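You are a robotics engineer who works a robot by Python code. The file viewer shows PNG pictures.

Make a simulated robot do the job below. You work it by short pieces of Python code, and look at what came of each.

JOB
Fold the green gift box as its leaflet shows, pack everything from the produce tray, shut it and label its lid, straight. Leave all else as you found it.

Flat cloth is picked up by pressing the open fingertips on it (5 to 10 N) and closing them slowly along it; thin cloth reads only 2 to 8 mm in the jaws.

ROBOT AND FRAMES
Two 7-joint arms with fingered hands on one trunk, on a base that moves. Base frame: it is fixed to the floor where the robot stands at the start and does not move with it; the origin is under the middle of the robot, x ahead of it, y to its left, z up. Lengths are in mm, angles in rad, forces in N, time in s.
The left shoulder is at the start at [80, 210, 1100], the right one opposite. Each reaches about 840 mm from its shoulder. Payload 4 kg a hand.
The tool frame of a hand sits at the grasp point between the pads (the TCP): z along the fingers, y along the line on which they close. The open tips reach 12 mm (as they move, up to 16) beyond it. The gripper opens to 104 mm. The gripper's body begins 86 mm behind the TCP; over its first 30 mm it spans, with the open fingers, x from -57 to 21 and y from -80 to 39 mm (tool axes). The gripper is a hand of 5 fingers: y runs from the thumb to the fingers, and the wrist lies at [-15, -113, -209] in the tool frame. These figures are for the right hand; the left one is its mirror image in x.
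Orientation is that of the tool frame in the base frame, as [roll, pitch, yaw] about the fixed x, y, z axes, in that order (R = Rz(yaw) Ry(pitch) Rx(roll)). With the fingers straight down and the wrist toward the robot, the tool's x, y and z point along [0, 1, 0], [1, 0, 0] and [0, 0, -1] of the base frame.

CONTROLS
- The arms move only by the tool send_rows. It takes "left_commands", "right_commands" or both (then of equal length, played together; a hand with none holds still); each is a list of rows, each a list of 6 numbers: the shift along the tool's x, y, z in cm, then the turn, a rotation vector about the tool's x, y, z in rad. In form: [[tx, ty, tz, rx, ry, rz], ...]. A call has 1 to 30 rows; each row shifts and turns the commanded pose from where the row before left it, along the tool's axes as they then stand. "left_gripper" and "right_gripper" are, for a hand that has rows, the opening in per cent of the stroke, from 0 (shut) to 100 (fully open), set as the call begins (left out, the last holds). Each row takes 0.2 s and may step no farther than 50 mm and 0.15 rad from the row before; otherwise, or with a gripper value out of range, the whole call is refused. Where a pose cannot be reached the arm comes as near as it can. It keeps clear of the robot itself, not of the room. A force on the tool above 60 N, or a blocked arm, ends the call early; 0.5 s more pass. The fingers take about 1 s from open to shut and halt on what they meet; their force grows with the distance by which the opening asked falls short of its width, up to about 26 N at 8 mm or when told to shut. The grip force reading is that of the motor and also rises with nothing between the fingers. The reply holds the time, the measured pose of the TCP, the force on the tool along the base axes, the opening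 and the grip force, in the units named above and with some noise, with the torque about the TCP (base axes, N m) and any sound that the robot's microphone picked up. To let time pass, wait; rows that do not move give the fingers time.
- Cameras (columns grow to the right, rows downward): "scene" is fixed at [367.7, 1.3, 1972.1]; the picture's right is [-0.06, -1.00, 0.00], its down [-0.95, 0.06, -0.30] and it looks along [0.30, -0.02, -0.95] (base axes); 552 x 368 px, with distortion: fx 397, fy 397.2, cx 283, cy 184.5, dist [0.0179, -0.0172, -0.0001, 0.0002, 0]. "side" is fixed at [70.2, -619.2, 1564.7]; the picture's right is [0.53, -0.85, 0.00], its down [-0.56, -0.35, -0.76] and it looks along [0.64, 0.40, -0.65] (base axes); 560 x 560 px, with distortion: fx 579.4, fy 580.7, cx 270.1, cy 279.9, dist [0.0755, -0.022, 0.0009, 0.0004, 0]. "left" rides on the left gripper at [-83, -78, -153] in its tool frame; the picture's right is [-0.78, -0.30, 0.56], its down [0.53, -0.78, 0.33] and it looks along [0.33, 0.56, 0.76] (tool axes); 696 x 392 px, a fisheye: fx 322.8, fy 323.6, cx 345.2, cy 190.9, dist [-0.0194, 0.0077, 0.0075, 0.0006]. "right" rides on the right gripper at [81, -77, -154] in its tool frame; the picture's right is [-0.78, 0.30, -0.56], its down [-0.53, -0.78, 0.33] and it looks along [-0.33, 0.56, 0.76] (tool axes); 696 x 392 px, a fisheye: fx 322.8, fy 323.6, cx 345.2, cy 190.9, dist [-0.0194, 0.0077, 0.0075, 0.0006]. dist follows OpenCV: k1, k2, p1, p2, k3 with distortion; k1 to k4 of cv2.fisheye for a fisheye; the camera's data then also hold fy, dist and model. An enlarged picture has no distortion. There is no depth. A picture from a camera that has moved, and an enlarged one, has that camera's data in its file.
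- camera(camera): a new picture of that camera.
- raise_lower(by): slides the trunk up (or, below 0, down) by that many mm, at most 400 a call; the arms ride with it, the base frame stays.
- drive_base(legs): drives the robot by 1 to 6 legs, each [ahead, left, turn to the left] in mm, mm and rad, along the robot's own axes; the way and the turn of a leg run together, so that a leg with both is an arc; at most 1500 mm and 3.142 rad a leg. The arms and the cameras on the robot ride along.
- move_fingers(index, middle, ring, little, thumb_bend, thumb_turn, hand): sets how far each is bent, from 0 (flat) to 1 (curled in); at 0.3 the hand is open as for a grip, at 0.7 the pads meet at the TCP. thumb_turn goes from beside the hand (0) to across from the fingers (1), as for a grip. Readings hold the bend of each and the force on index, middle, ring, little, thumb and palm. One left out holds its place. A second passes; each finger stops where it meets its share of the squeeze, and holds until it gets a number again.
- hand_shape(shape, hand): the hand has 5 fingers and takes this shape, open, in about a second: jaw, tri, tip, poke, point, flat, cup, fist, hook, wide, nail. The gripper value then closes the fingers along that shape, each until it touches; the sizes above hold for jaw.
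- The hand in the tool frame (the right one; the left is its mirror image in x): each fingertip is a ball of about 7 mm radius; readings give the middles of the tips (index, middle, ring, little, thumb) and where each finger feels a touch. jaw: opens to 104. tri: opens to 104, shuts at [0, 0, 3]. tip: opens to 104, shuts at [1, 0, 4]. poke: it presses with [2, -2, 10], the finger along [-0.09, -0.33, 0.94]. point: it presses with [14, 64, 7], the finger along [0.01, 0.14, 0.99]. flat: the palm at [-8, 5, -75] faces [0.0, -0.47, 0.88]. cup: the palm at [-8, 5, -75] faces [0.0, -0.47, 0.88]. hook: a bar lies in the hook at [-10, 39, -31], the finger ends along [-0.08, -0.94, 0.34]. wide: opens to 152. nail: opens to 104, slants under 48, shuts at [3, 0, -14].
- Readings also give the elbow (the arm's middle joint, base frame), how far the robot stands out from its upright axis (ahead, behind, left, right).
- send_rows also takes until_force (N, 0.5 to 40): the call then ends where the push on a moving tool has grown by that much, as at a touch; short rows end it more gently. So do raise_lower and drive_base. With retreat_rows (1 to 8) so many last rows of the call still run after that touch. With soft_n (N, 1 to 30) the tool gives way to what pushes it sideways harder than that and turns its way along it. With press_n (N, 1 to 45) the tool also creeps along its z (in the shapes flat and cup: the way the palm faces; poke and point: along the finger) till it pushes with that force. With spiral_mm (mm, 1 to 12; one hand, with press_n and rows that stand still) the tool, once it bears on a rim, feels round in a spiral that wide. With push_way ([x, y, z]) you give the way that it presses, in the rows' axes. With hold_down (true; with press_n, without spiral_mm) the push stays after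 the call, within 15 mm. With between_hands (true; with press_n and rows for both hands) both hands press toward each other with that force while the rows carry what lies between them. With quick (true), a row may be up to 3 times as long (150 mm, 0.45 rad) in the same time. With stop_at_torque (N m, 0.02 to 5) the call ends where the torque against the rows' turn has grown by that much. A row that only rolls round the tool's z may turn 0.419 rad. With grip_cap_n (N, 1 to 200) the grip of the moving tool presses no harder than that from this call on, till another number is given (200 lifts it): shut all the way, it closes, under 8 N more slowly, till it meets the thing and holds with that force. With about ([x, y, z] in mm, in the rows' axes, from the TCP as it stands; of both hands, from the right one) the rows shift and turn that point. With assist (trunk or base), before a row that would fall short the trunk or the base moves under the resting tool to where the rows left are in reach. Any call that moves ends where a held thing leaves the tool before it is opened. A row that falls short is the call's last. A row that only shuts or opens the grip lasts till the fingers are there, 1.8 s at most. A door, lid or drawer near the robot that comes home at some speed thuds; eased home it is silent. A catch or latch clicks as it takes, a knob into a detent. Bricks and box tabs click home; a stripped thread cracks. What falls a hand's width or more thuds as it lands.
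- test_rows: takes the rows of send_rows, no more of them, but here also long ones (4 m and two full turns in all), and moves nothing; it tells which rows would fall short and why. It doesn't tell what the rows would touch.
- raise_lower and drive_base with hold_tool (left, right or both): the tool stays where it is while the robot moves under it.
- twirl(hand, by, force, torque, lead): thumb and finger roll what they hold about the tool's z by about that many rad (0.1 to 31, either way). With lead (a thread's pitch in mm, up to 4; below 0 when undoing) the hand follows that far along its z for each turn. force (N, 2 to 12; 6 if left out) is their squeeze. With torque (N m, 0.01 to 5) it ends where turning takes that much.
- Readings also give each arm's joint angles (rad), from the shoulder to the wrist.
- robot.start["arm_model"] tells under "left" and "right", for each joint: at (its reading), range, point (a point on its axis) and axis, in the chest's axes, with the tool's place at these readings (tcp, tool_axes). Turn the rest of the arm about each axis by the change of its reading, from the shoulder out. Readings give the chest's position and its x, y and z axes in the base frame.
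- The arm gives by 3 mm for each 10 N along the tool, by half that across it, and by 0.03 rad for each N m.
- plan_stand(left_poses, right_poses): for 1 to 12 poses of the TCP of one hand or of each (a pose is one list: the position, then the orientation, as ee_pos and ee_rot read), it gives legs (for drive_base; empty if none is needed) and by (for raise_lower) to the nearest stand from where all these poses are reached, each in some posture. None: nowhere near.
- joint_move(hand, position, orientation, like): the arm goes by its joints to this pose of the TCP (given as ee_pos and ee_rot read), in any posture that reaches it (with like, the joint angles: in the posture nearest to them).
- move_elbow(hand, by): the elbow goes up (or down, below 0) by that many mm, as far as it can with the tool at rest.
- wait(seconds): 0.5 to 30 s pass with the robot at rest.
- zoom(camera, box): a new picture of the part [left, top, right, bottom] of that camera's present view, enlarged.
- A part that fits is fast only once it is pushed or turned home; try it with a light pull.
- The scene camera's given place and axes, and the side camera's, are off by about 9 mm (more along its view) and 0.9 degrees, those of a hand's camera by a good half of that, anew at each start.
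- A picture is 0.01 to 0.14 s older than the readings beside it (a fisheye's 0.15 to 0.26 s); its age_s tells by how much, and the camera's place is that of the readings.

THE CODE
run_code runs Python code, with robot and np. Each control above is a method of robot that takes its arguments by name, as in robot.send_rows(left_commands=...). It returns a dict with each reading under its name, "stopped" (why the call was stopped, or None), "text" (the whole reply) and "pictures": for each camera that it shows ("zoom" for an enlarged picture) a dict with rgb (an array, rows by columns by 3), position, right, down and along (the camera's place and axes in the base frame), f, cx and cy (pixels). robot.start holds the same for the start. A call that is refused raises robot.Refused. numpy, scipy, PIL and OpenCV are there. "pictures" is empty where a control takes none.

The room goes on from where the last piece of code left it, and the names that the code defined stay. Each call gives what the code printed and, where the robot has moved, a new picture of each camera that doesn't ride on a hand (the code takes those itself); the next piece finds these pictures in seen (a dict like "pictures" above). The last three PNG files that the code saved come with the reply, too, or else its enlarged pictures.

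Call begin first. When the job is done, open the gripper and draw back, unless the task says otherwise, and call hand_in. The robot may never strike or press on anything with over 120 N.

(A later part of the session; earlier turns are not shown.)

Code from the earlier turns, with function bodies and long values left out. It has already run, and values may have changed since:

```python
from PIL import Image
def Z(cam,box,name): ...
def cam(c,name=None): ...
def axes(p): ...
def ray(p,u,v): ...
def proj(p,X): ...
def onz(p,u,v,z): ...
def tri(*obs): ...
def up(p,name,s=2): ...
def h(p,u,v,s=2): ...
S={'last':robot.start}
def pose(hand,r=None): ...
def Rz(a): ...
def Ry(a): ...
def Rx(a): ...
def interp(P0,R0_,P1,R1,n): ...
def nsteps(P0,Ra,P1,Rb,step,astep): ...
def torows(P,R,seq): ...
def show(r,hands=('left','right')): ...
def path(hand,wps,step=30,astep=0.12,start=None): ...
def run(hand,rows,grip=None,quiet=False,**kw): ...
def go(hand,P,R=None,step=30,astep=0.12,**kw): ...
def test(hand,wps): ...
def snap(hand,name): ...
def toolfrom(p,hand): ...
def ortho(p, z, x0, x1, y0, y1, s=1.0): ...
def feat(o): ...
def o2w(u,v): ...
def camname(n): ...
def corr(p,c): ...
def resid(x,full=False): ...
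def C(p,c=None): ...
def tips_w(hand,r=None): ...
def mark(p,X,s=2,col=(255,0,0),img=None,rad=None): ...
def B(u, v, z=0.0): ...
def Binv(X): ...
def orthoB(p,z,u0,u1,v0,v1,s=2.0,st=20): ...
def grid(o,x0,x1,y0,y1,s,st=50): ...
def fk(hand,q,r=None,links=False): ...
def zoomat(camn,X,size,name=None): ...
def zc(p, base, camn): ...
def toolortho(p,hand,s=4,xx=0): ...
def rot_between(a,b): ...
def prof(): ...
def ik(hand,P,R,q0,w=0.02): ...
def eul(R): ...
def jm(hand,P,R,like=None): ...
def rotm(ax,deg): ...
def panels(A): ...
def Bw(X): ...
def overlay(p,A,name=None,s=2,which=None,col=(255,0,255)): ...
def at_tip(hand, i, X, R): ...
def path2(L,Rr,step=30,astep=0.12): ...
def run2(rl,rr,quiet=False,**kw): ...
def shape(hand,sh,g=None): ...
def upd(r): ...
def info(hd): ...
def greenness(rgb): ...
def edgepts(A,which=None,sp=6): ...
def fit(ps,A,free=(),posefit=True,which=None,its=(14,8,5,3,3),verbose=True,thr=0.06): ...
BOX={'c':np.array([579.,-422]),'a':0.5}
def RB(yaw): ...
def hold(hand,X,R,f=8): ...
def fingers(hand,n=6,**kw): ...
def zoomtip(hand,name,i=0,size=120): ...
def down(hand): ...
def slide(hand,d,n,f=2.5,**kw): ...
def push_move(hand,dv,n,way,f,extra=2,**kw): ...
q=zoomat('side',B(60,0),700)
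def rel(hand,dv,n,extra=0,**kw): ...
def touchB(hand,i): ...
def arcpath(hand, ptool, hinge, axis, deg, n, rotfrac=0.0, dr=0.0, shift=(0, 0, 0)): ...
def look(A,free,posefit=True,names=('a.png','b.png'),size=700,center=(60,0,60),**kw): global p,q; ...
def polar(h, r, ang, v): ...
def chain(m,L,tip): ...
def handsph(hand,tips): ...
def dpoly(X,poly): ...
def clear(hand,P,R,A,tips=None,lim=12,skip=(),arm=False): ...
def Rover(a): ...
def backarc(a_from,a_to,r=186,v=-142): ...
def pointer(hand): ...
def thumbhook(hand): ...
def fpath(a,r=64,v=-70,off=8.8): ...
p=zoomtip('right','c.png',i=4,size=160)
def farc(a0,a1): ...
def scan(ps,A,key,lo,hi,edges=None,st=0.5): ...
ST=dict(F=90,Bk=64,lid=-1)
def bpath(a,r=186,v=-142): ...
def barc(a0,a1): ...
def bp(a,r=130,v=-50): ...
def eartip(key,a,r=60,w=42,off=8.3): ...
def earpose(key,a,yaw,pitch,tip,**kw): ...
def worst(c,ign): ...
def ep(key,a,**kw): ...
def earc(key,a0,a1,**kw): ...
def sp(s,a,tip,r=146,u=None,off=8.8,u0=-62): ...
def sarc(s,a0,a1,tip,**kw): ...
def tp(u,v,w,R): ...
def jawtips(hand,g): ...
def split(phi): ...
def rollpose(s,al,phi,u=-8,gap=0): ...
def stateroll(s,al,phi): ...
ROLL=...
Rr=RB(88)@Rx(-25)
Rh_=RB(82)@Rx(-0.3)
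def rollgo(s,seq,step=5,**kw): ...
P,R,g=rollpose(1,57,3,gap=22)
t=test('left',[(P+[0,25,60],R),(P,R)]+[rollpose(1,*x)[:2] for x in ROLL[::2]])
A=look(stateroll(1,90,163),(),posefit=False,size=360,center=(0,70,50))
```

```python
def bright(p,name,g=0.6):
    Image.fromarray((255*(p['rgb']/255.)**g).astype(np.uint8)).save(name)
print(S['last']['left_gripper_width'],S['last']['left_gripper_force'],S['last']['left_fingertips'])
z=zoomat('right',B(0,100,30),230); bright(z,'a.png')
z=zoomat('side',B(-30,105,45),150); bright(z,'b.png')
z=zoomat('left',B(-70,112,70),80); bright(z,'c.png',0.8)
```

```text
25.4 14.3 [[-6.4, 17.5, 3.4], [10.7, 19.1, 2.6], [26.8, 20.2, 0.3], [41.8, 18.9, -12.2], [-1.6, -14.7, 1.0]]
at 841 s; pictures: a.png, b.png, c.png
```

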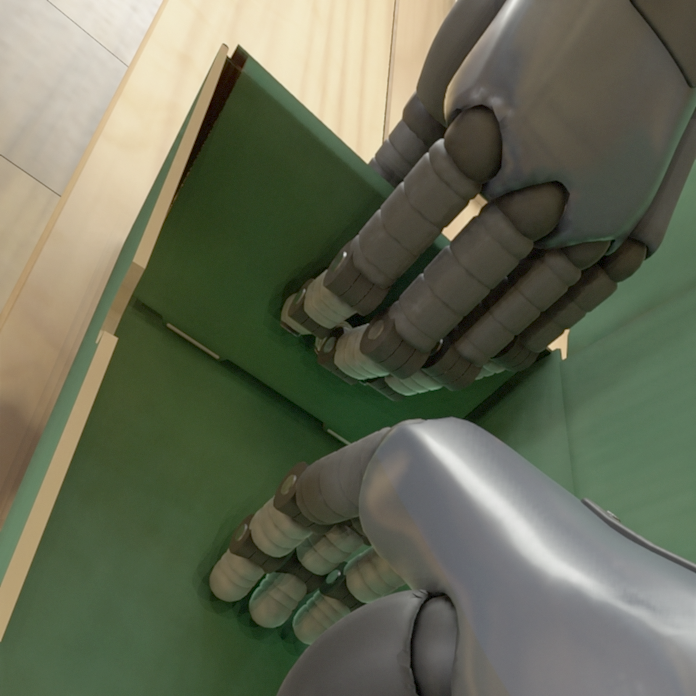

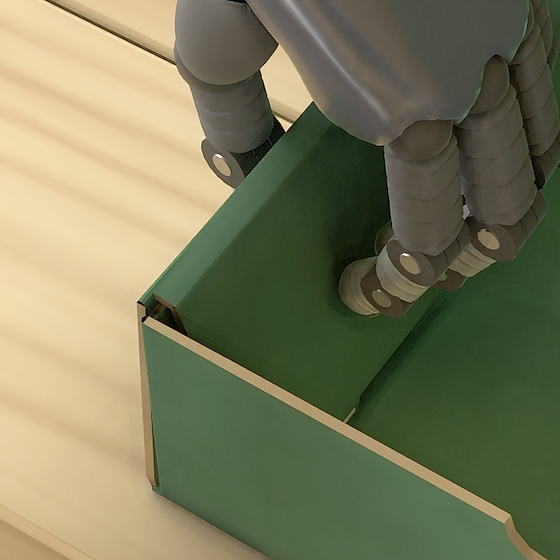

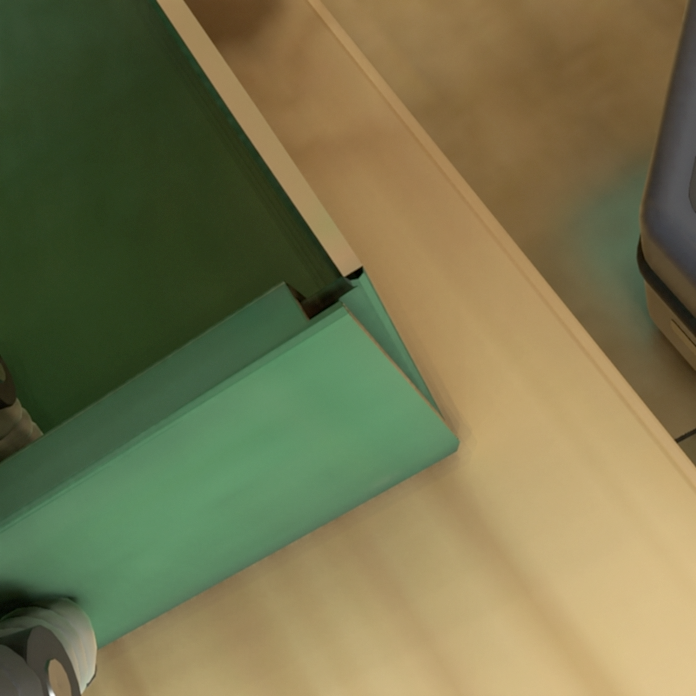

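```python
A=fit([p,q],stateroll(1,90,163),('Bk',),which=('lid','tuck','wL','wR','sR','iR','F','base'))
rel('left',[0,0,3],3,extra=2); info('left')
P,R=pose('left'); print(Binv(P),S['last']['left_gripper_width'])
r=rel('left',Rz(BOX['a'])@[0,2.5,1],3,extra=2,grip=14.); info('left'); print(r['left_gripper_width'],r['left_gripper_force'],r['stopped'])
z=zoomat('right',B(0,100,30),230); bright(z,'a.png')
```

```text
box [ 559.7 -426.7] -1.49 {'Bk': 85.6} n [169, 81] med 0.19
l touch [[-6.6, 12.1, 6.4], [10.9, 13.5, 6.3], None, None, [-0.5, -10.9, 2.3]] ff [2.8, 0.4, 0.1, 0.0, 5.3, 0.1] F [0.7, 2.1, 2.7] idx [-14.1  90.3  37.4] thumb [ -7.8 125.5  41.3]
[ -8.2 108.   42.6] 24.0
l touch [[-6.5, 12.4, 5.9], [11.8, 14.0, 6.5], [27.6, 10.8, 2.3], None, [0.2, -8.9, 2.5]] ff [8.5, 4.9, 1.4, 0.0, 12.2, 0.0] F [-0.4, -3.9, 1.4] idx [-13.6  92.7  39.5] thumb [ -8.  124.9  43.2]
18.3 13.3 None
at 845 s; pictures: scene, side, a.png
```

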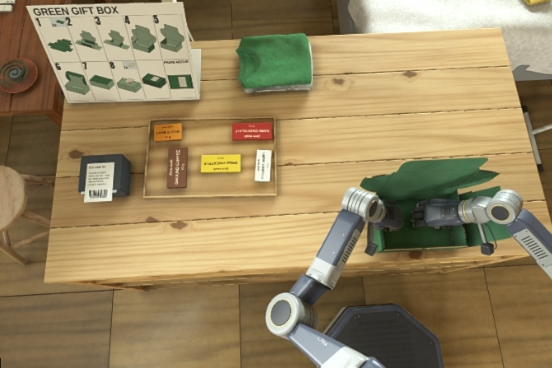

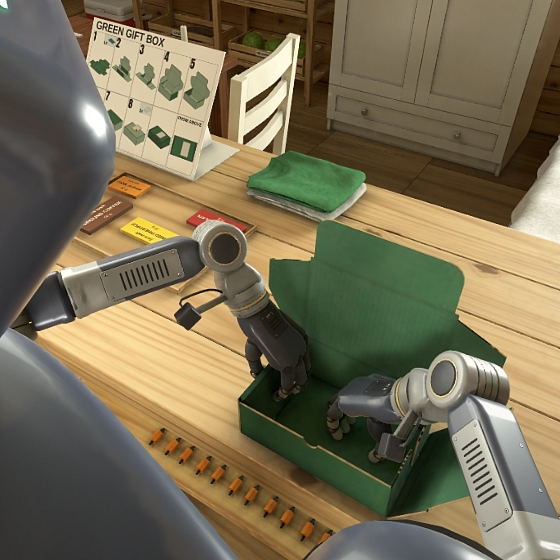

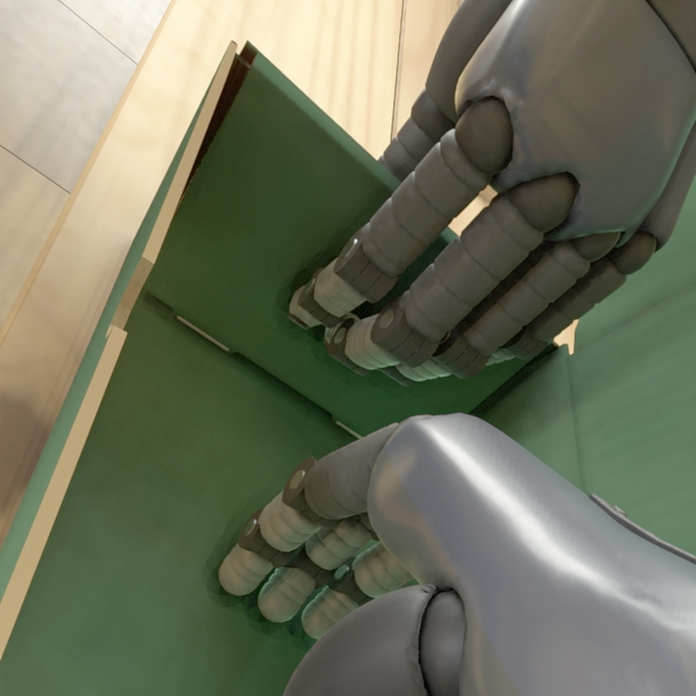

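```python
r=rel('left',Rz(BOX['a'])@[0,-5,0],3,extra=1,grip=27.); info('left')
P,R=pose('left')
r=go('left',B(-8,104.5,24),R,step=2,quiet=True); info('left'); print(r['left_gripper_width'],r['left_fingertips'])
for g,v in ((20,108),(14,111),(8,113.5)):
    r=go('left',B(-8,v,25),R,step=1,grip=float(g),quiet=True); r=run('left',[[0]*6]*3,quiet=True); info('left'); print(g,r['left_gripper_width'],r['left_gripper_force'],r['stopped'])
z=zoomat('right',B(0,100,30),230); bright(z,'a.png')
```

```text
l touch [[-6.4, 18.3, 6.8], None, None, None, [-0.2, -13.3, 1.3]] ff [0.9, 0.1, 0.0, 0.0, 0.3, 0.0] F [0.1, 0.5, 0.9] idx [-13.   84.3  37.6] thumb [ -7.8 127.8  42.6]
l touch [[-6.0, 15.4, 5.8], [11.0, 16.4, 6.5], [28.0, 15.6, 1.8], None, [-0.5, -14.3, 2.5]] ff [2.6, 1.6, 0.4, 0.0, 5.3, 0.0] F [-0.2, 1.0, 5.4] idx [-13.6  84.8  20.1] thumb [ -8.1 125.2  23.8]
26.3 [[-5.8, 20.5, 3.8], [11.0, 20.9, 3.8], [27.8, 19.7, 0.0], [42.8, 18.8, -11.7], [-0.4, -20.1, 3.6]]
l touch [[-6.0, 14.5, 4.9], [10.9, 13.9, 5.2], [27.8, 12.8, 2.7], None, [0.2, -11.2, 1.9]] ff [6.2, 3.1, 1.6, 0.0, 11.6, 0.0] F [0.3, 0.7, 5.2] idx [-14.4  87.7  18.2] thumb [ -8.5 124.4  22.9]
20 24.6 12.6 None
l touch [[-5.8, 10.1, 4.8], [10.3, 10.4, 4.7], [26.5, 9.6, 1.2], None, [0.6, -6.7, 2.0]] ff [3.2, 2.1, 1.0, 0.0, 9.3, 0.1] F [0.0, 2.6, 0.3] idx [-13.1  98.2  21.5] thumb [ -8.4 125.6  24.5]
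14 15.6 9.7 None
l touch [[-6.3, 7.0, 4.6], [11.1, 7.0, 3.8], [27.4, 5.3, -0.7], None, [-0.3, -3.8, 0.4]] ff [5.4, 2.7, 0.7, 0.1, 11.4, 0.0] F [1.3, 2.8, 0.4] idx [-14.2 104.3  19.6] thumb [ -9.6 122.5  22.2]
8 9.9 12.4 None
at 855 s; pictures: scene, side, a.png
```

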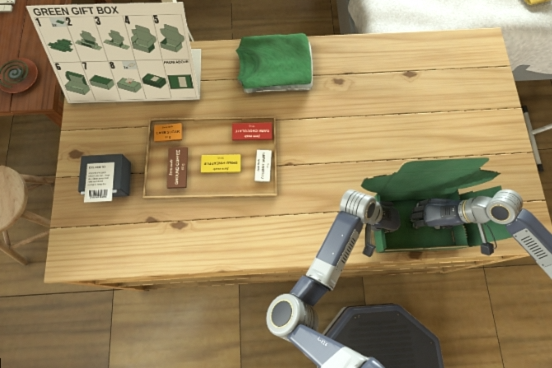

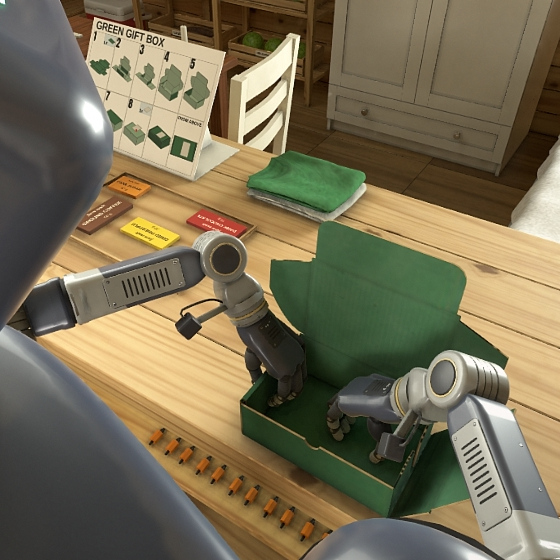

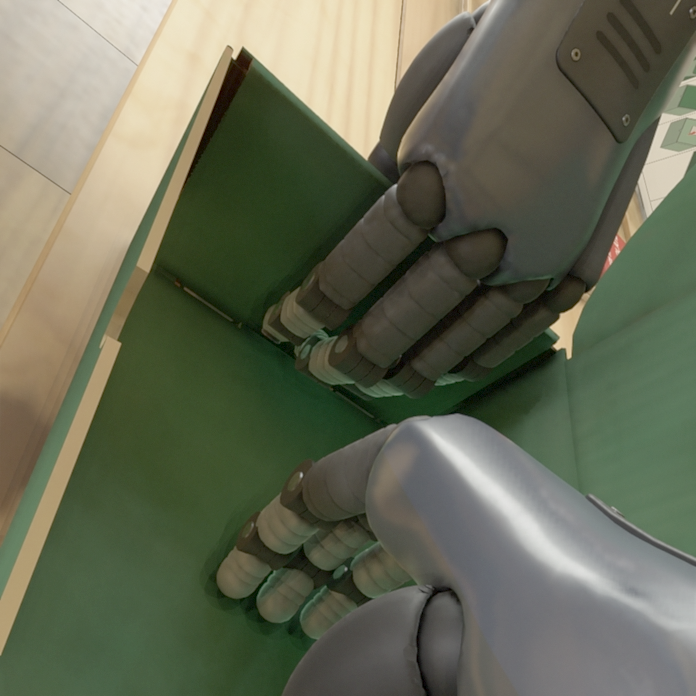

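```python
r=S['last']
print(r['text'][:1200])
p=zoomat('scene',B(0,90,30),260,'a.png'); q=zoomat('side',B(0,90,30),260,'b.png')
c=robot.camera(camera='right')['pictures']['right']; Image.fromarray(c['rgb']).resize((1392,784),Image.LANCZOS).save('c.png')
```

```text
time: 854.9
left_ee_pos: [553.8, -312.1, 844.0]
left_ee_rot: [-3.05, 0.006, -0.03]
left_wrist_force: [1.3, 2.8, 0.4]
left_mean force: [0.8, 3.18, -0.14]
left_ft_torque: [-0.03, -0.01, -0.02]
left_gripper_width: 9.9
left_gripper_force: 12.4
left_shape: jaw
left_bend: [0.67, 0.67, 0.67, 0.69, 0.67, 1.0]
left_finger forces: [5.4, 2.7, 0.7, 0.1, 11.4, 0.0]
left_fingertips: [[-5.2, 10.5, 3.5], [11.5, 11.7, 3.5], [27.5, 11.8, 0.0], [42.9, 11.0, -11.8], [-0.7, -7.9, 2.5]]
left_touch: [[-6.3, 7.0, 4.6], [11.1, 7.0, 3.8], [27.4, 5.3, -0.7], -, [-0.3, -3.8, 0.4]]
left_joint angles: [0.7, 0.88, -1.353, 1.358, 1.337, -1.323, -1.082]
left_elbow: [327.7, -46.9, 1040.8]
right_ee_pos: [555.1, -464.9, 834.7]
right_ee_rot: [-3.137, -0.002, 2.971]
right_wrist_force: [0.3, -0.1, 15.3]
right_mean force: [0.15, 0.07, 15.02]
right_still pressing with: 15
right_ft_torque: [-0.02, 0.11, 0.02]
right_gripper_width: 45.7
right_gripper_force: 0.6
right_shape: jaw
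right_bend: [0.53, 0.53, 0.52, 0.52, 0.53, 1.0]
right_finger forces: [7.0, 0.5, 0.1, 0.0, 7.6, 0.0]
right_fingertips: [[5.9, 29.7, 4.1], [-10.5, 28.9, 2.2], [-27.4, 30.9, 0.5], [-43.3, 34.3, -12.2], [-0.3, -29.6, 2.3]]
right_touch: [[10.4, 29.7, 10.9]
at 855 s; pictures: a.png, b.png, c.png
```

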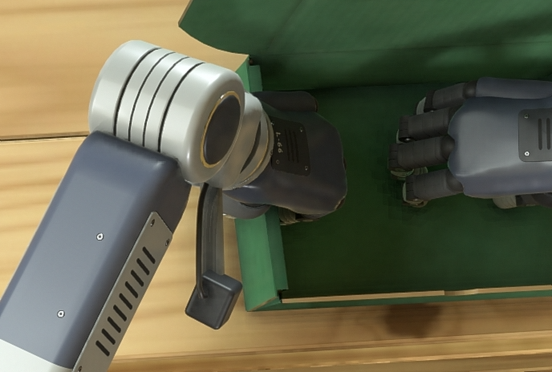

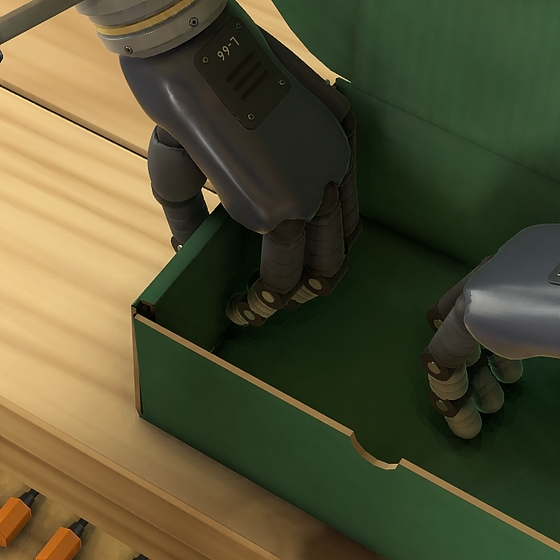

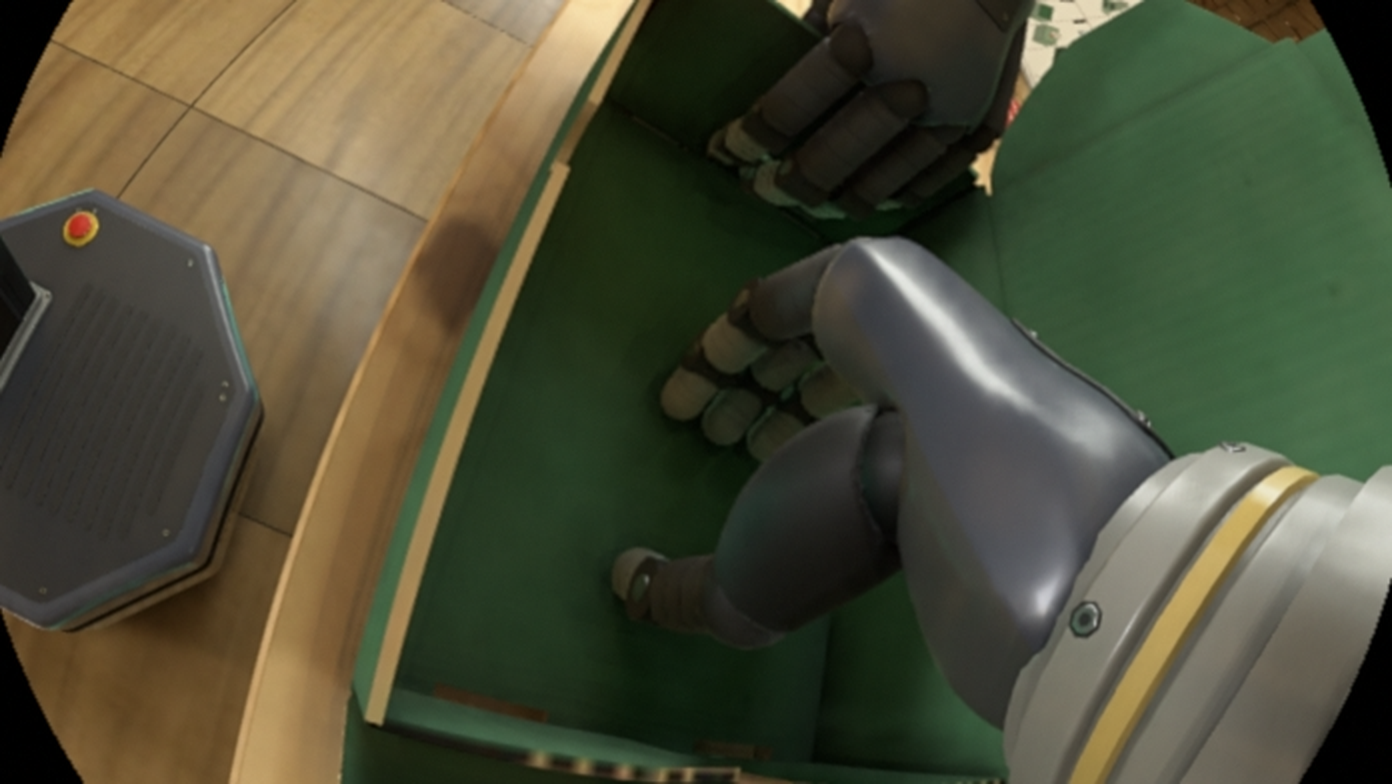

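```python
z=robot.zoom(camera='right',box=[290,30,370,100])['pictures']['zoom']
im=z['rgb'].astype(float); im=np.clip(255*(im/110)**0.8,0,255).astype(np.uint8); Image.fromarray(im).save('a.png')
z2=zoomat('side',B(-40,112,5),100); im=z2['rgb'].astype(float); im=np.clip(255*(im/90)**0.8,0,255).astype(np.uint8); Image.fromarray(im).save('b.png')
print(z['rgb'].shape,z2['rgb'].shape)
```

```text
(696, 696, 3) (560, 560, 3)
at 855 s; pictures: a.png, b.png
```

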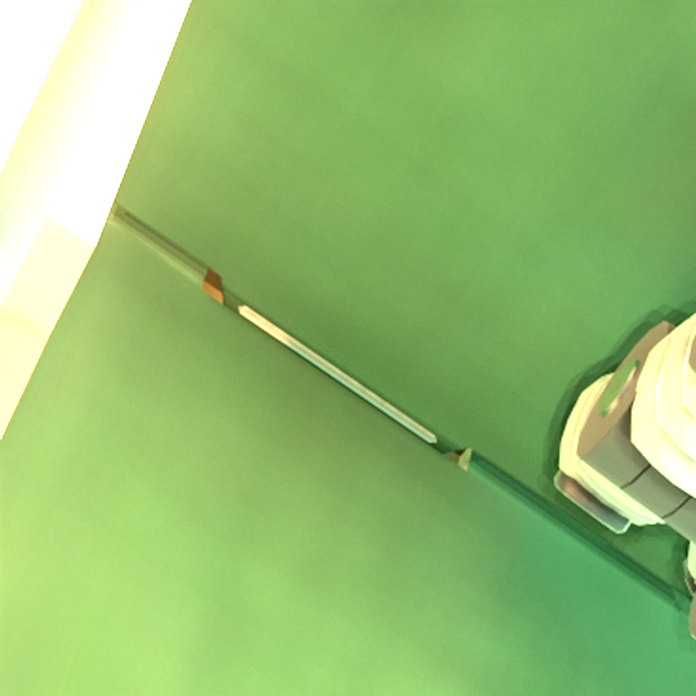

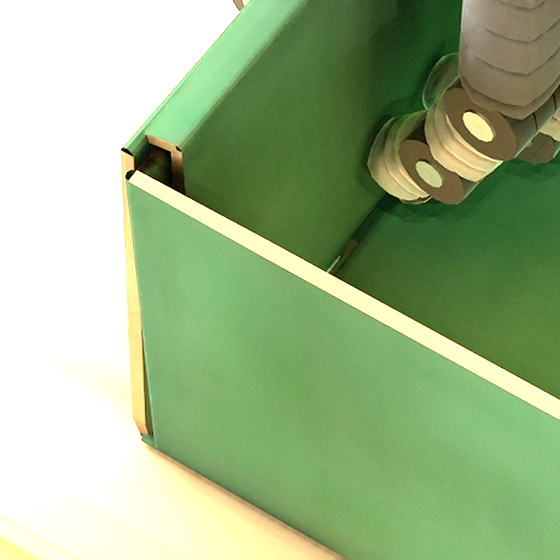

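```python
for g in (5,2):
    r=robot.send_rows(left_commands=[[0]*6]*5,left_gripper=g); upd(r)
    print([l for l in r['text'].split('\n') if not l.startswith(('left_','right_'))]); info('left')
```

```text
>> heard: click, click
['time: 856.5', "left joints allow a turn about the tool's z of: [2.269, -2.618]", 'trunk travel left (down, up): [-611.0, 229.0]', 'robot x, y, heading: [85.6, -419.2, -0.001]', 'stands out: [537.0, 270.0, 450.0, 421.0]', 'chest position: [86.3, -415.5, 1237.3]', 'chest axes: [[1.0, -0.0025, -0.0014], [0.0025, 1.0, -0.0007], [0.0014, 0.0007, 1.0]]', 'heard: click, click']
l touch [[-5.3, 6.3, 3.8], [10.9, 6.5, 3.4], None, None, [0.6, -4.4, 2.4]] ff [2.7, 2.2, 0.3, 0.1, 7.5, 0.1] F [-0.1, 2.9, 0.0] idx [-13.2 102.8  20.7] thumb [ -7.8 123.   23.8]
>> heard: click, click
['time: 857.9', "left joints allow a turn about the tool's z of: [2.269, -2.618]", 'trunk travel left (down, up): [-611.0, 229.0]', 'robot x, y, heading: [85.6, -419.2, -0.001]', 'stands out: [537.0, 270.0, 450.0, 421.0]', 'chest position: [86.2, -415.4, 1237.3]', 'chest axes: [[1.0, -0.0025, -0.0014], [0.0025, 1.0, -0.0008], [0.0014, 0.0008, 1.0]]', 'heard: click, click']
l touch [[-5.7, 5.8, 4.8], [11.4, 6.0, 2.5], [28.4, 6.2, -0.7], [43.0, 3.3, -11.6], [0.3, -3.6, 2.7]] ff [7.1, 4.5, 0.7, 0.9, 16.2, 0.0] F [0.4, 3.8, 0.7] idx [-13.5 103.   20.7] thumb [ -7.7 120.1  23.8]
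at 858 s; pictures: scene, side
```

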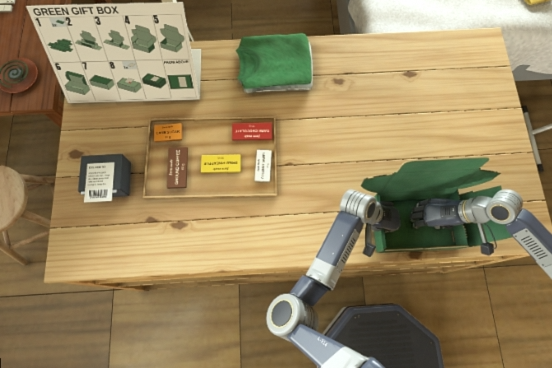

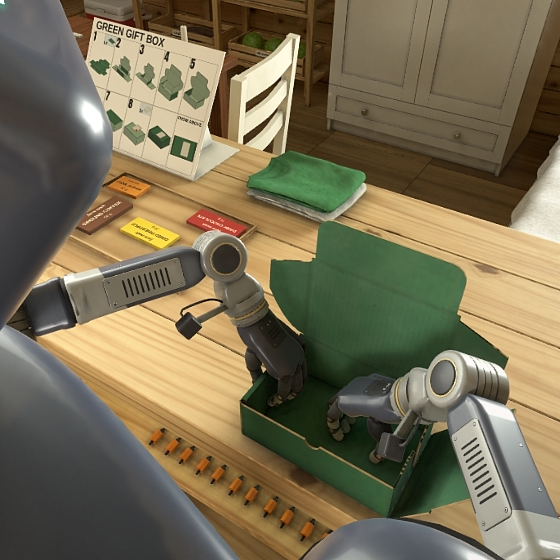

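```python
for g in (8,14,22,32):
    r=robot.send_rows(left_commands=[[0]*6]*4,left_gripper=g); upd(r); info('left')
z=robot.zoom(camera='right',box=[290,30,370,100])['pictures']['zoom']
im=z['rgb'].astype(float); im=np.clip(255*(im/110)**0.8,0,255).astype(np.uint8); Image.fromarray(im).save('a.png')
q=zoomat('side',B(0,90,30),260,'b.png')
```

```text
>> heard: click, click, click, click
l touch [[-5.2, 5.5, 4.1], None, [28.0, 5.5, 0.2], None, [0.3, -5.7, 3.7]] ff [0.4, 0.3, 0.4, 0.0, 2.7, 0.0] F [0.0, 3.1, 0.7] idx [-14.6  99.5  20.6] thumb [ -9.1 122.4  22.5]
l touch [None, None, None, None, [-0.3, -4.8, 1.7]] ff [0.0, 0.0, 0.0, 0.0, 1.3, 0.0] F [-0.3, 0.7, -0.6] idx [-14.6  99.5  21.3] thumb [ -8.6 123.8  23. ]
l touch None ff [0.0, 0.0, 0.0, 0.0, 0.0, 0.0] F [0.3, 0.1, -0.3] idx [-14.7  93.2  19.9] thumb [ -8.8 131.5  23.6]
l touch None ff [0.0, 0.1, 0.0, 0.0, 0.0, 0.1] F [-0.2, 0.4, -0.2] idx [-14.9  88.2  18.5] thumb [ -7.8 137.   23.6]
at 863 s; pictures: scene, side, a.png, b.png
```

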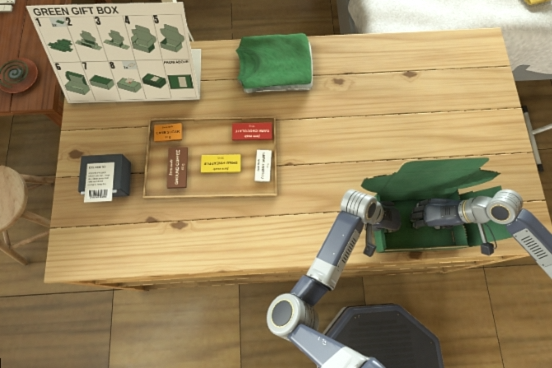

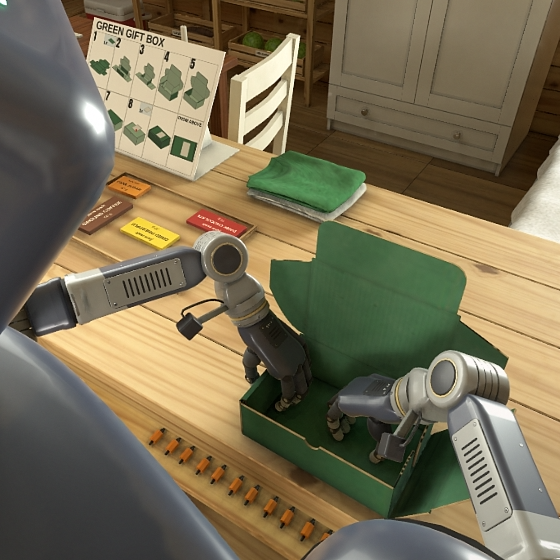

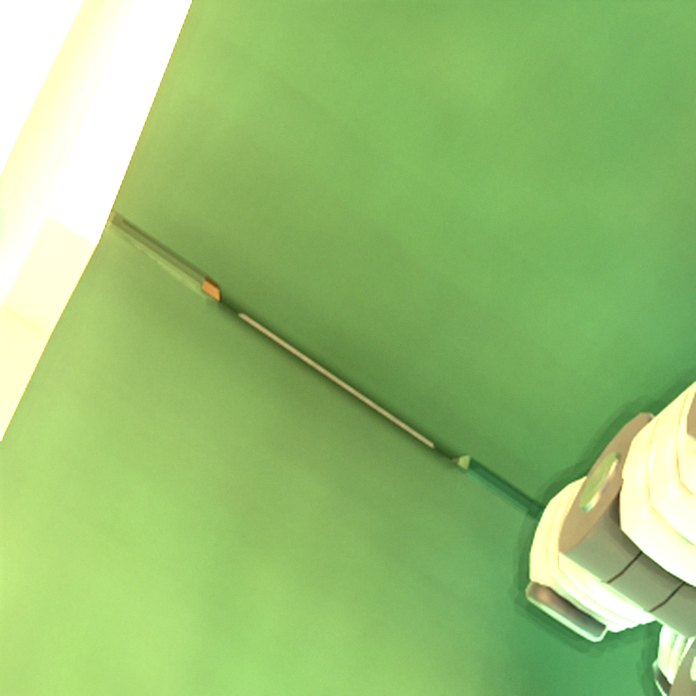

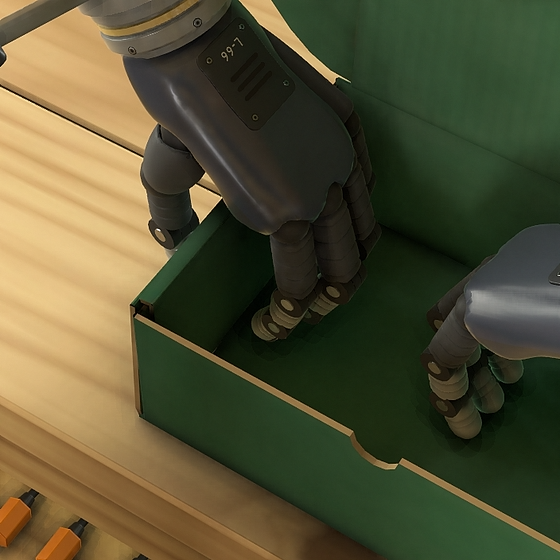

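```python
ST.update(sL=90,rL=90,iL=90)
P,R=pose('left'); r=go('left',P+[0,0,100],R,step=15,quiet=True); info('left')
P,R=pose('right'); r=go('right',P+[0,0,125],R,step=15,quiet=True); info('right')
r=go('left',B(-20,190,170),RB(-82),quiet=True,grip=45)
r=go('right',B(-20,-230,200),RB(90),quiet=True)
A=look(ST,['Bk','lid','sR','rR'],size=560,center=(20,-20,60))
print(A)
```

```text
l touch None ff [0.0, 0.1, 0.1, 0.1, 0.0, 0.1] F [-0.3, 0.1, -0.1] idx [-15.5  87.9 116.9] thumb [ -8.4 136.7 122. ]
r touch None ff [0.0, 0.0, 0.0, 0.1, 0.0, 0.1] F [-0.2, -0.2, -0.6] idx [ -5.1  -4.5 127.1] thumb [ -8.4 -66.9 129.5]
box [ 560.  -428.8] -1.41 {'Bk': 86.0, 'lid': 0.5, 'sR': 56.9, 'rR': -0.4} n [281, 360] med 0.41
{'F': 88, 'Bk': np.float64(86.01225217193549), 'eFL': 87, 'eFR': 90.75, 'eBL': 87, 'eBR': 89.25, 'sL': 90, 'sR': np.float64(56.91169258017169), 'rL': 90, 'rR': np.float64(-0.3708391572751462), 'iL': 90, 'iR': 1.5, 'lid': np.float64(0.4735104791155302), 'wL': 0, 'wR': 0, 'tuck': 0}
at 871 s; pictures: scene, side, a.png, b.png
```

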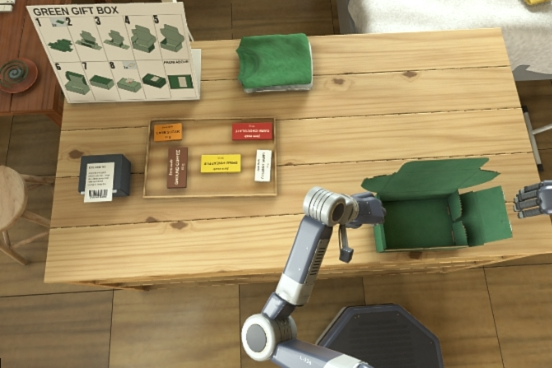

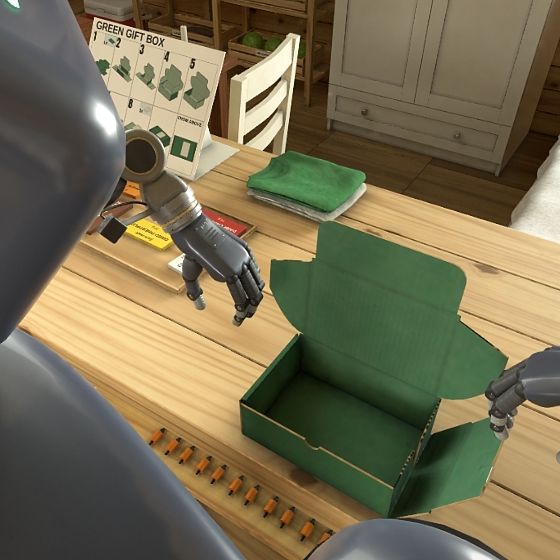

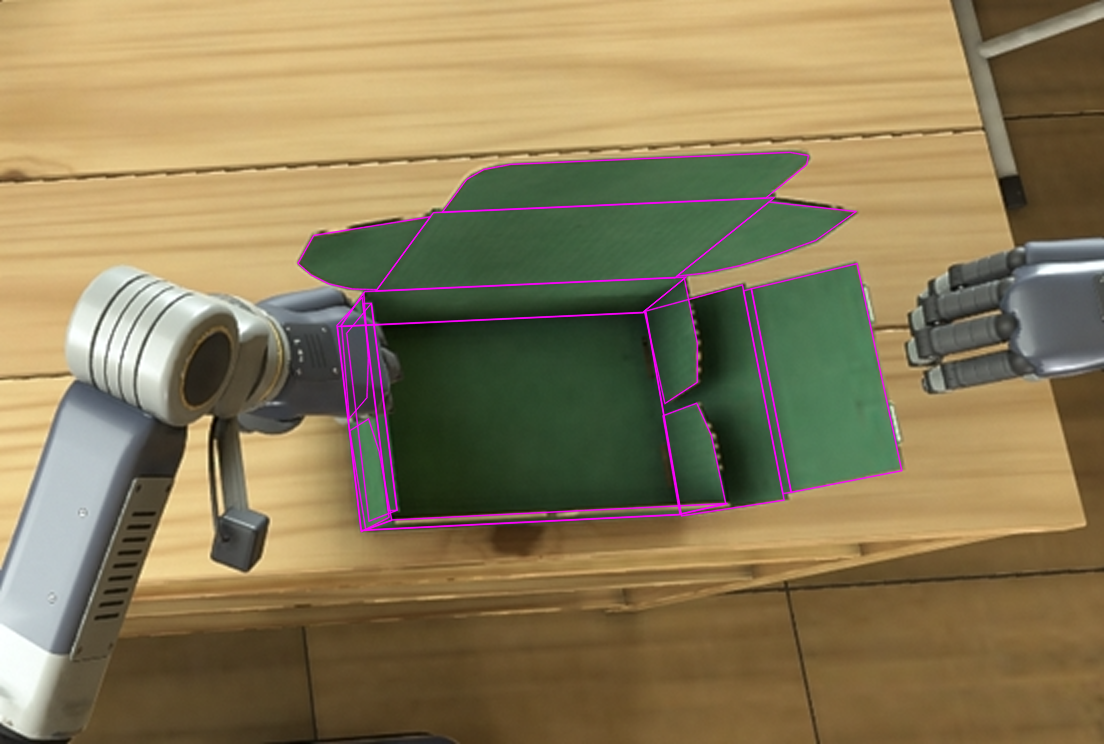

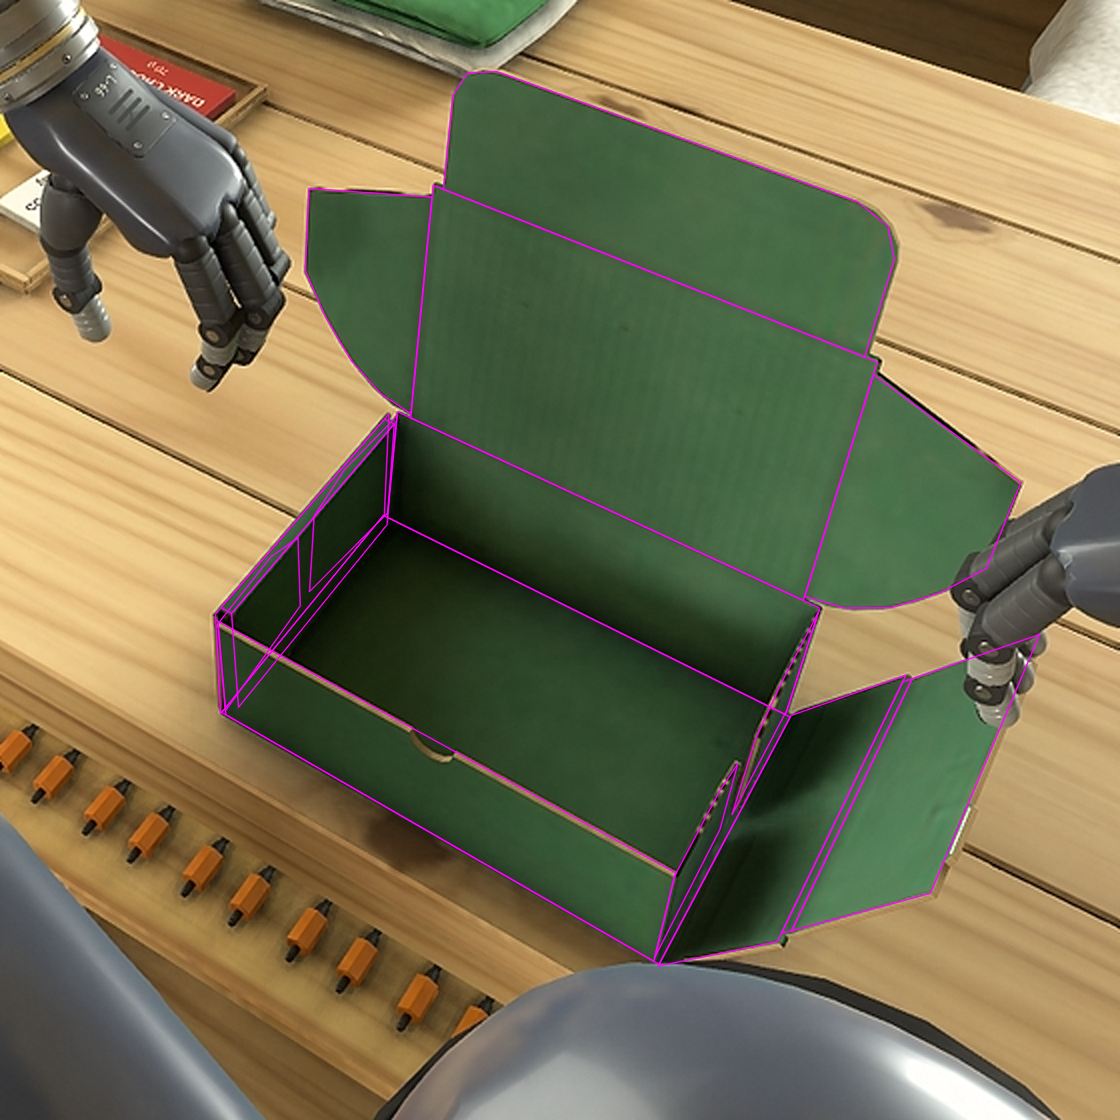

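```python
ST.update({k:float(A[k]) for k in ('Bk','lid','sR')})
for w in (150,100,60,12):
    print(w,clear('left',B(-5,42,w),RB(-82),ST,lim=15))
P,R,g=rollpose(-1,57,3,gap=22); print(Binv(P),g)
print(pose('right'), S['last']['right_joint angles'])
print(clear('right',P,R,ST,tips=jawtips('right',g) if jawtips.__code__.co_argcount>1 else None,lim=25,arm=True))
wps=[(P+[0,-60,60],R),(P,R)]+[rollpose(-1,*x)[:2] for x in ROLL]
print(test('right',wps))
```

```text
150 {}
100 {}
60 {}
12 {'index2-base': 13, 'index3-base': -2, 'middle2-base': 10, 'middle3-base': -1, 'ring2-base': 15, 'ring3-base': 1, 'little3-base': 14, 'thumb2-base': 13, 'thumb3-base': -1, 'thumb1-iL': 14, 'index3-table': 1, 'middle2-table': 13, 'middle3-table': 2, 'ring3-table': 4, 'thumb3-table': 2}
[  -8.  -252.7   86.1] 61.92307692307693
(array([ 535.7, -660. , 1022.3]), array([[-1.,  0.,  0.],
       [ 0.,  1.,  0.],
       [-0.,  0., -1.]])) [0.984, 1.079, -0.993, 1.522, 1.62, -1.792, -1.082]
{'index1-iR': 25, 'index2-iR': 16, 'index3-iR': 16, 'middle1-iR': 19, 'middle2-iR': 10, 'middle3-iR': 10, 'ring2-iR': 14, 'ring3-iR': 14, 'little3-iR': 24}
every row is in reach
right fingertips at the last pose, as now bent (base frame): [[542.0, -512.0, 848.0], [559.0, -512.0, 849.0], [576.0, -512.0, 852.0], [591.0, -510.0, 864.0], [546.0, -574.0, 853.0]]
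{'stopped': None, 'text': 'every row is in reach\nright fingertips at the last pose, as now bent (base frame): [[542.0, -512.0, 848.0], [559.0, -512.0, 849.0], [576.0, -512.0, 852.0], [591.0, -510.0, 864.0], [546.0, -574.0, 853.0]]', 'every row is in reach': '', 'right fingertips at the last pose, as now bent (base frame)': [[542.0, -512.0, 848.0], [559.0, -512.0, 849.0], [576.0, -512.0, 852.0], [591.0, -510.0, 864.0], [546.0, -574.0, 853.0]], 'pictures': {}}
at 871 s; pictures: scene, side
```

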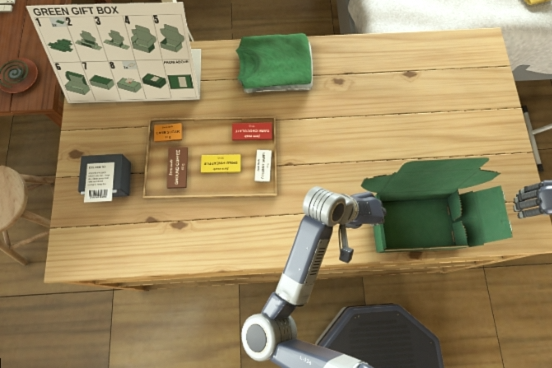

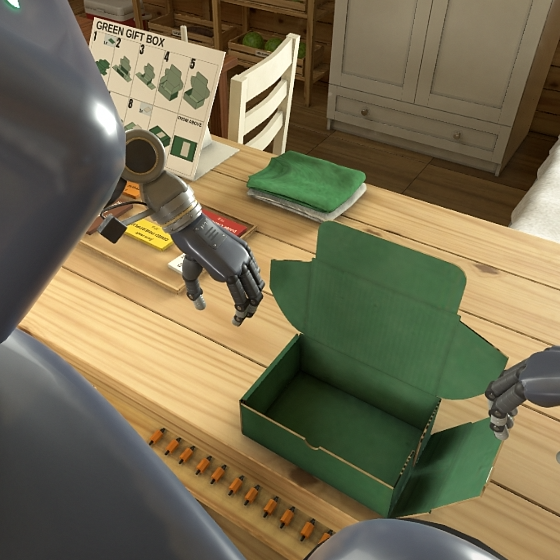

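```python
go('left',B(-5,42,150),RB(-82),quiet=True)
hold('left',B(-5,42,12),RB(-82),f=15)
P,R,g=rollpose(-1,57,3,gap=22)
P0,R0_=pose('right')
go('right',B(-10,-320,200),R0_,quiet=True,grip=g)
go('right',B(-8,-320,110),R,quiet=True)
r=go('right',P,R,step=10,quiet=True); info('right')
p=zoomat('scene',B(0,-120,60),460,'a.png'); q=zoomat('side',B(0,-120,60),460,'b.png')
```

```text
l touch [[-10.3, 32.2, 11.7], [6.8, 30.3, 12.4], None, None, [-4.4, -35.7, 12.4]] ff [4.4, 1.3, 0.0, 0.0, 10.2, 0.0] F [0.2, 0.3, 15.3] idx [-4.  11.5 10.4] thumb [-7.  72.9 11.7]
r touch None ff [0.0, 0.0, 0.0, 0.1, 0.0, 0.0] F [0.1, 0.5, 0.1] idx [ -14.5 -220.3  106. ] thumb [  -7.7 -283.3   58.4]
at 885 s; pictures: scene, side, a.png, b.png
```

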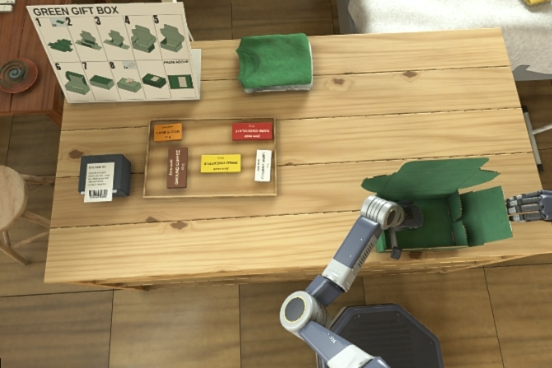

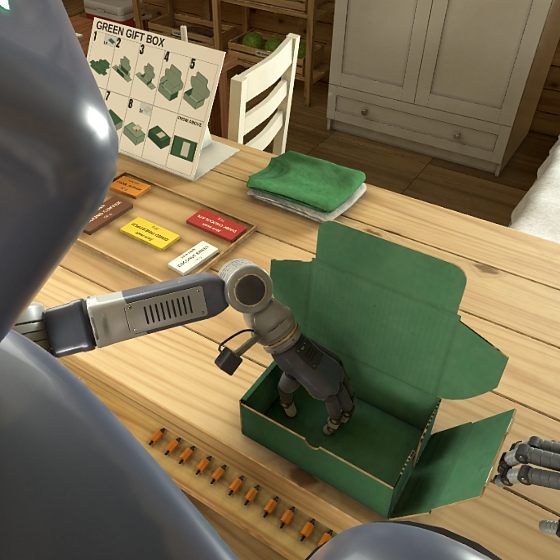

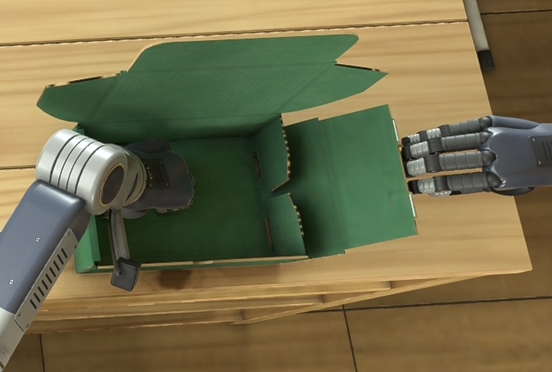

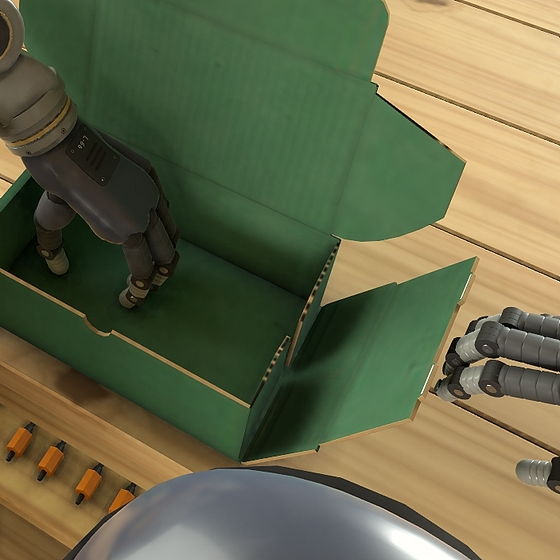

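```python
rollgo(-1,ROLL[:9])
p=zoomat('scene',B(0,-100,60),400,'a.png'); q=zoomat('side',B(0,-100,60),400,'b.png')
c=robot.camera(camera='left')['pictures']['left']; Image.fromarray(c['rgb']).resize((1392,784),Image.LANCZOS).save('c.png')
```

```text
57 3 r touch None ff [0.0, 0.0, 0.0, 0.0, 0.0, 0.0] F [-0.6, 0.3, -0.3] idx [ -14.9 -201.4  117.8] thumb [  -8.  -264.2   70.2]
65 12 r touch None ff [0.0, 0.2, 0.0, 0.0, 0.0, 0.0] F [-0.6, -0.8, -0.6] idx [ -13.5 -173.8  132.5] thumb [  -7.1 -233.7   81.2]
78 20 r touch [None, [-6.9, 45.6, 8.4], None, None, None] ff [0.0, 0.6, 0.1, 0.0, 0.0, 0.0] F [0.4, -0.1, -0.7] idx [ -13.5 -135.9  142.3] thumb [  -6.9 -191.3   86.1]
90 22 r touch [[10.2, 40.9, 10.7], None, None, None, None] ff [1.5, 0.1, 0.1, 0.1, 0.1, 0.0] F [-0.1, -0.9, 0.5] idx [ -13.5 -103.4  143.1] thumb [  -7.  -156.    84.3]
90 35 r touch [[9.3, 43.2, 11.1], None, None, None, None] ff [1.6, 0.0, 0.0, 0.0, 0.1, 0.0] F [-0.4, -1.4, -0.6] idx [-14.6 -88.6 138.1] thumb [  -7.7 -142.1   78. ]
90 50 r touch [None, [-7.6, 39.6, 11.3], None, None, None] ff [0.0, 2.1, 0.1, 0.0, 0.0, 0.0] F [-1.2, -1.8, 0.2] idx [-15.4 -74.9 130.8] thumb [  -8.5 -128.4   70.7]
90 60 r touch [None, [-9.2, 40.6, 11.8], None, None, None] ff [0.1, 1.8, 0.1, 0.0, 0.1, 0.0] F [0.1, -1.8, 1.9] idx [-13.1 -68.7 121.8] thumb [  -5.2 -128.8   67.1]
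90 75 r touch [None, [-8.7, 39.5, 12.4], None, None, [0.2, -34.5, 7.5]] ff [0.0, 1.9, 0.1, 0.0, 0.9, 0.1] F [0.7, -0.9, 1.6] idx [-15.5 -57.5 107.6] thumb [  -8.5 -127.6   66.4]
90 90 r touch [None, [-11.1, 37.9, 13.9], None, None, [1.6, -33.4, 6.1]] ff [0.0, 1.3, 0.1, 0.1, 0.8, 0.0] F [-0.9, -1.6, 1.7] idx [-13.7 -52.9  91.6] thumb [  -8.2 -128.3   60.1]
at 899 s; pictures: scene, side, a.png, b.png, c.png
```

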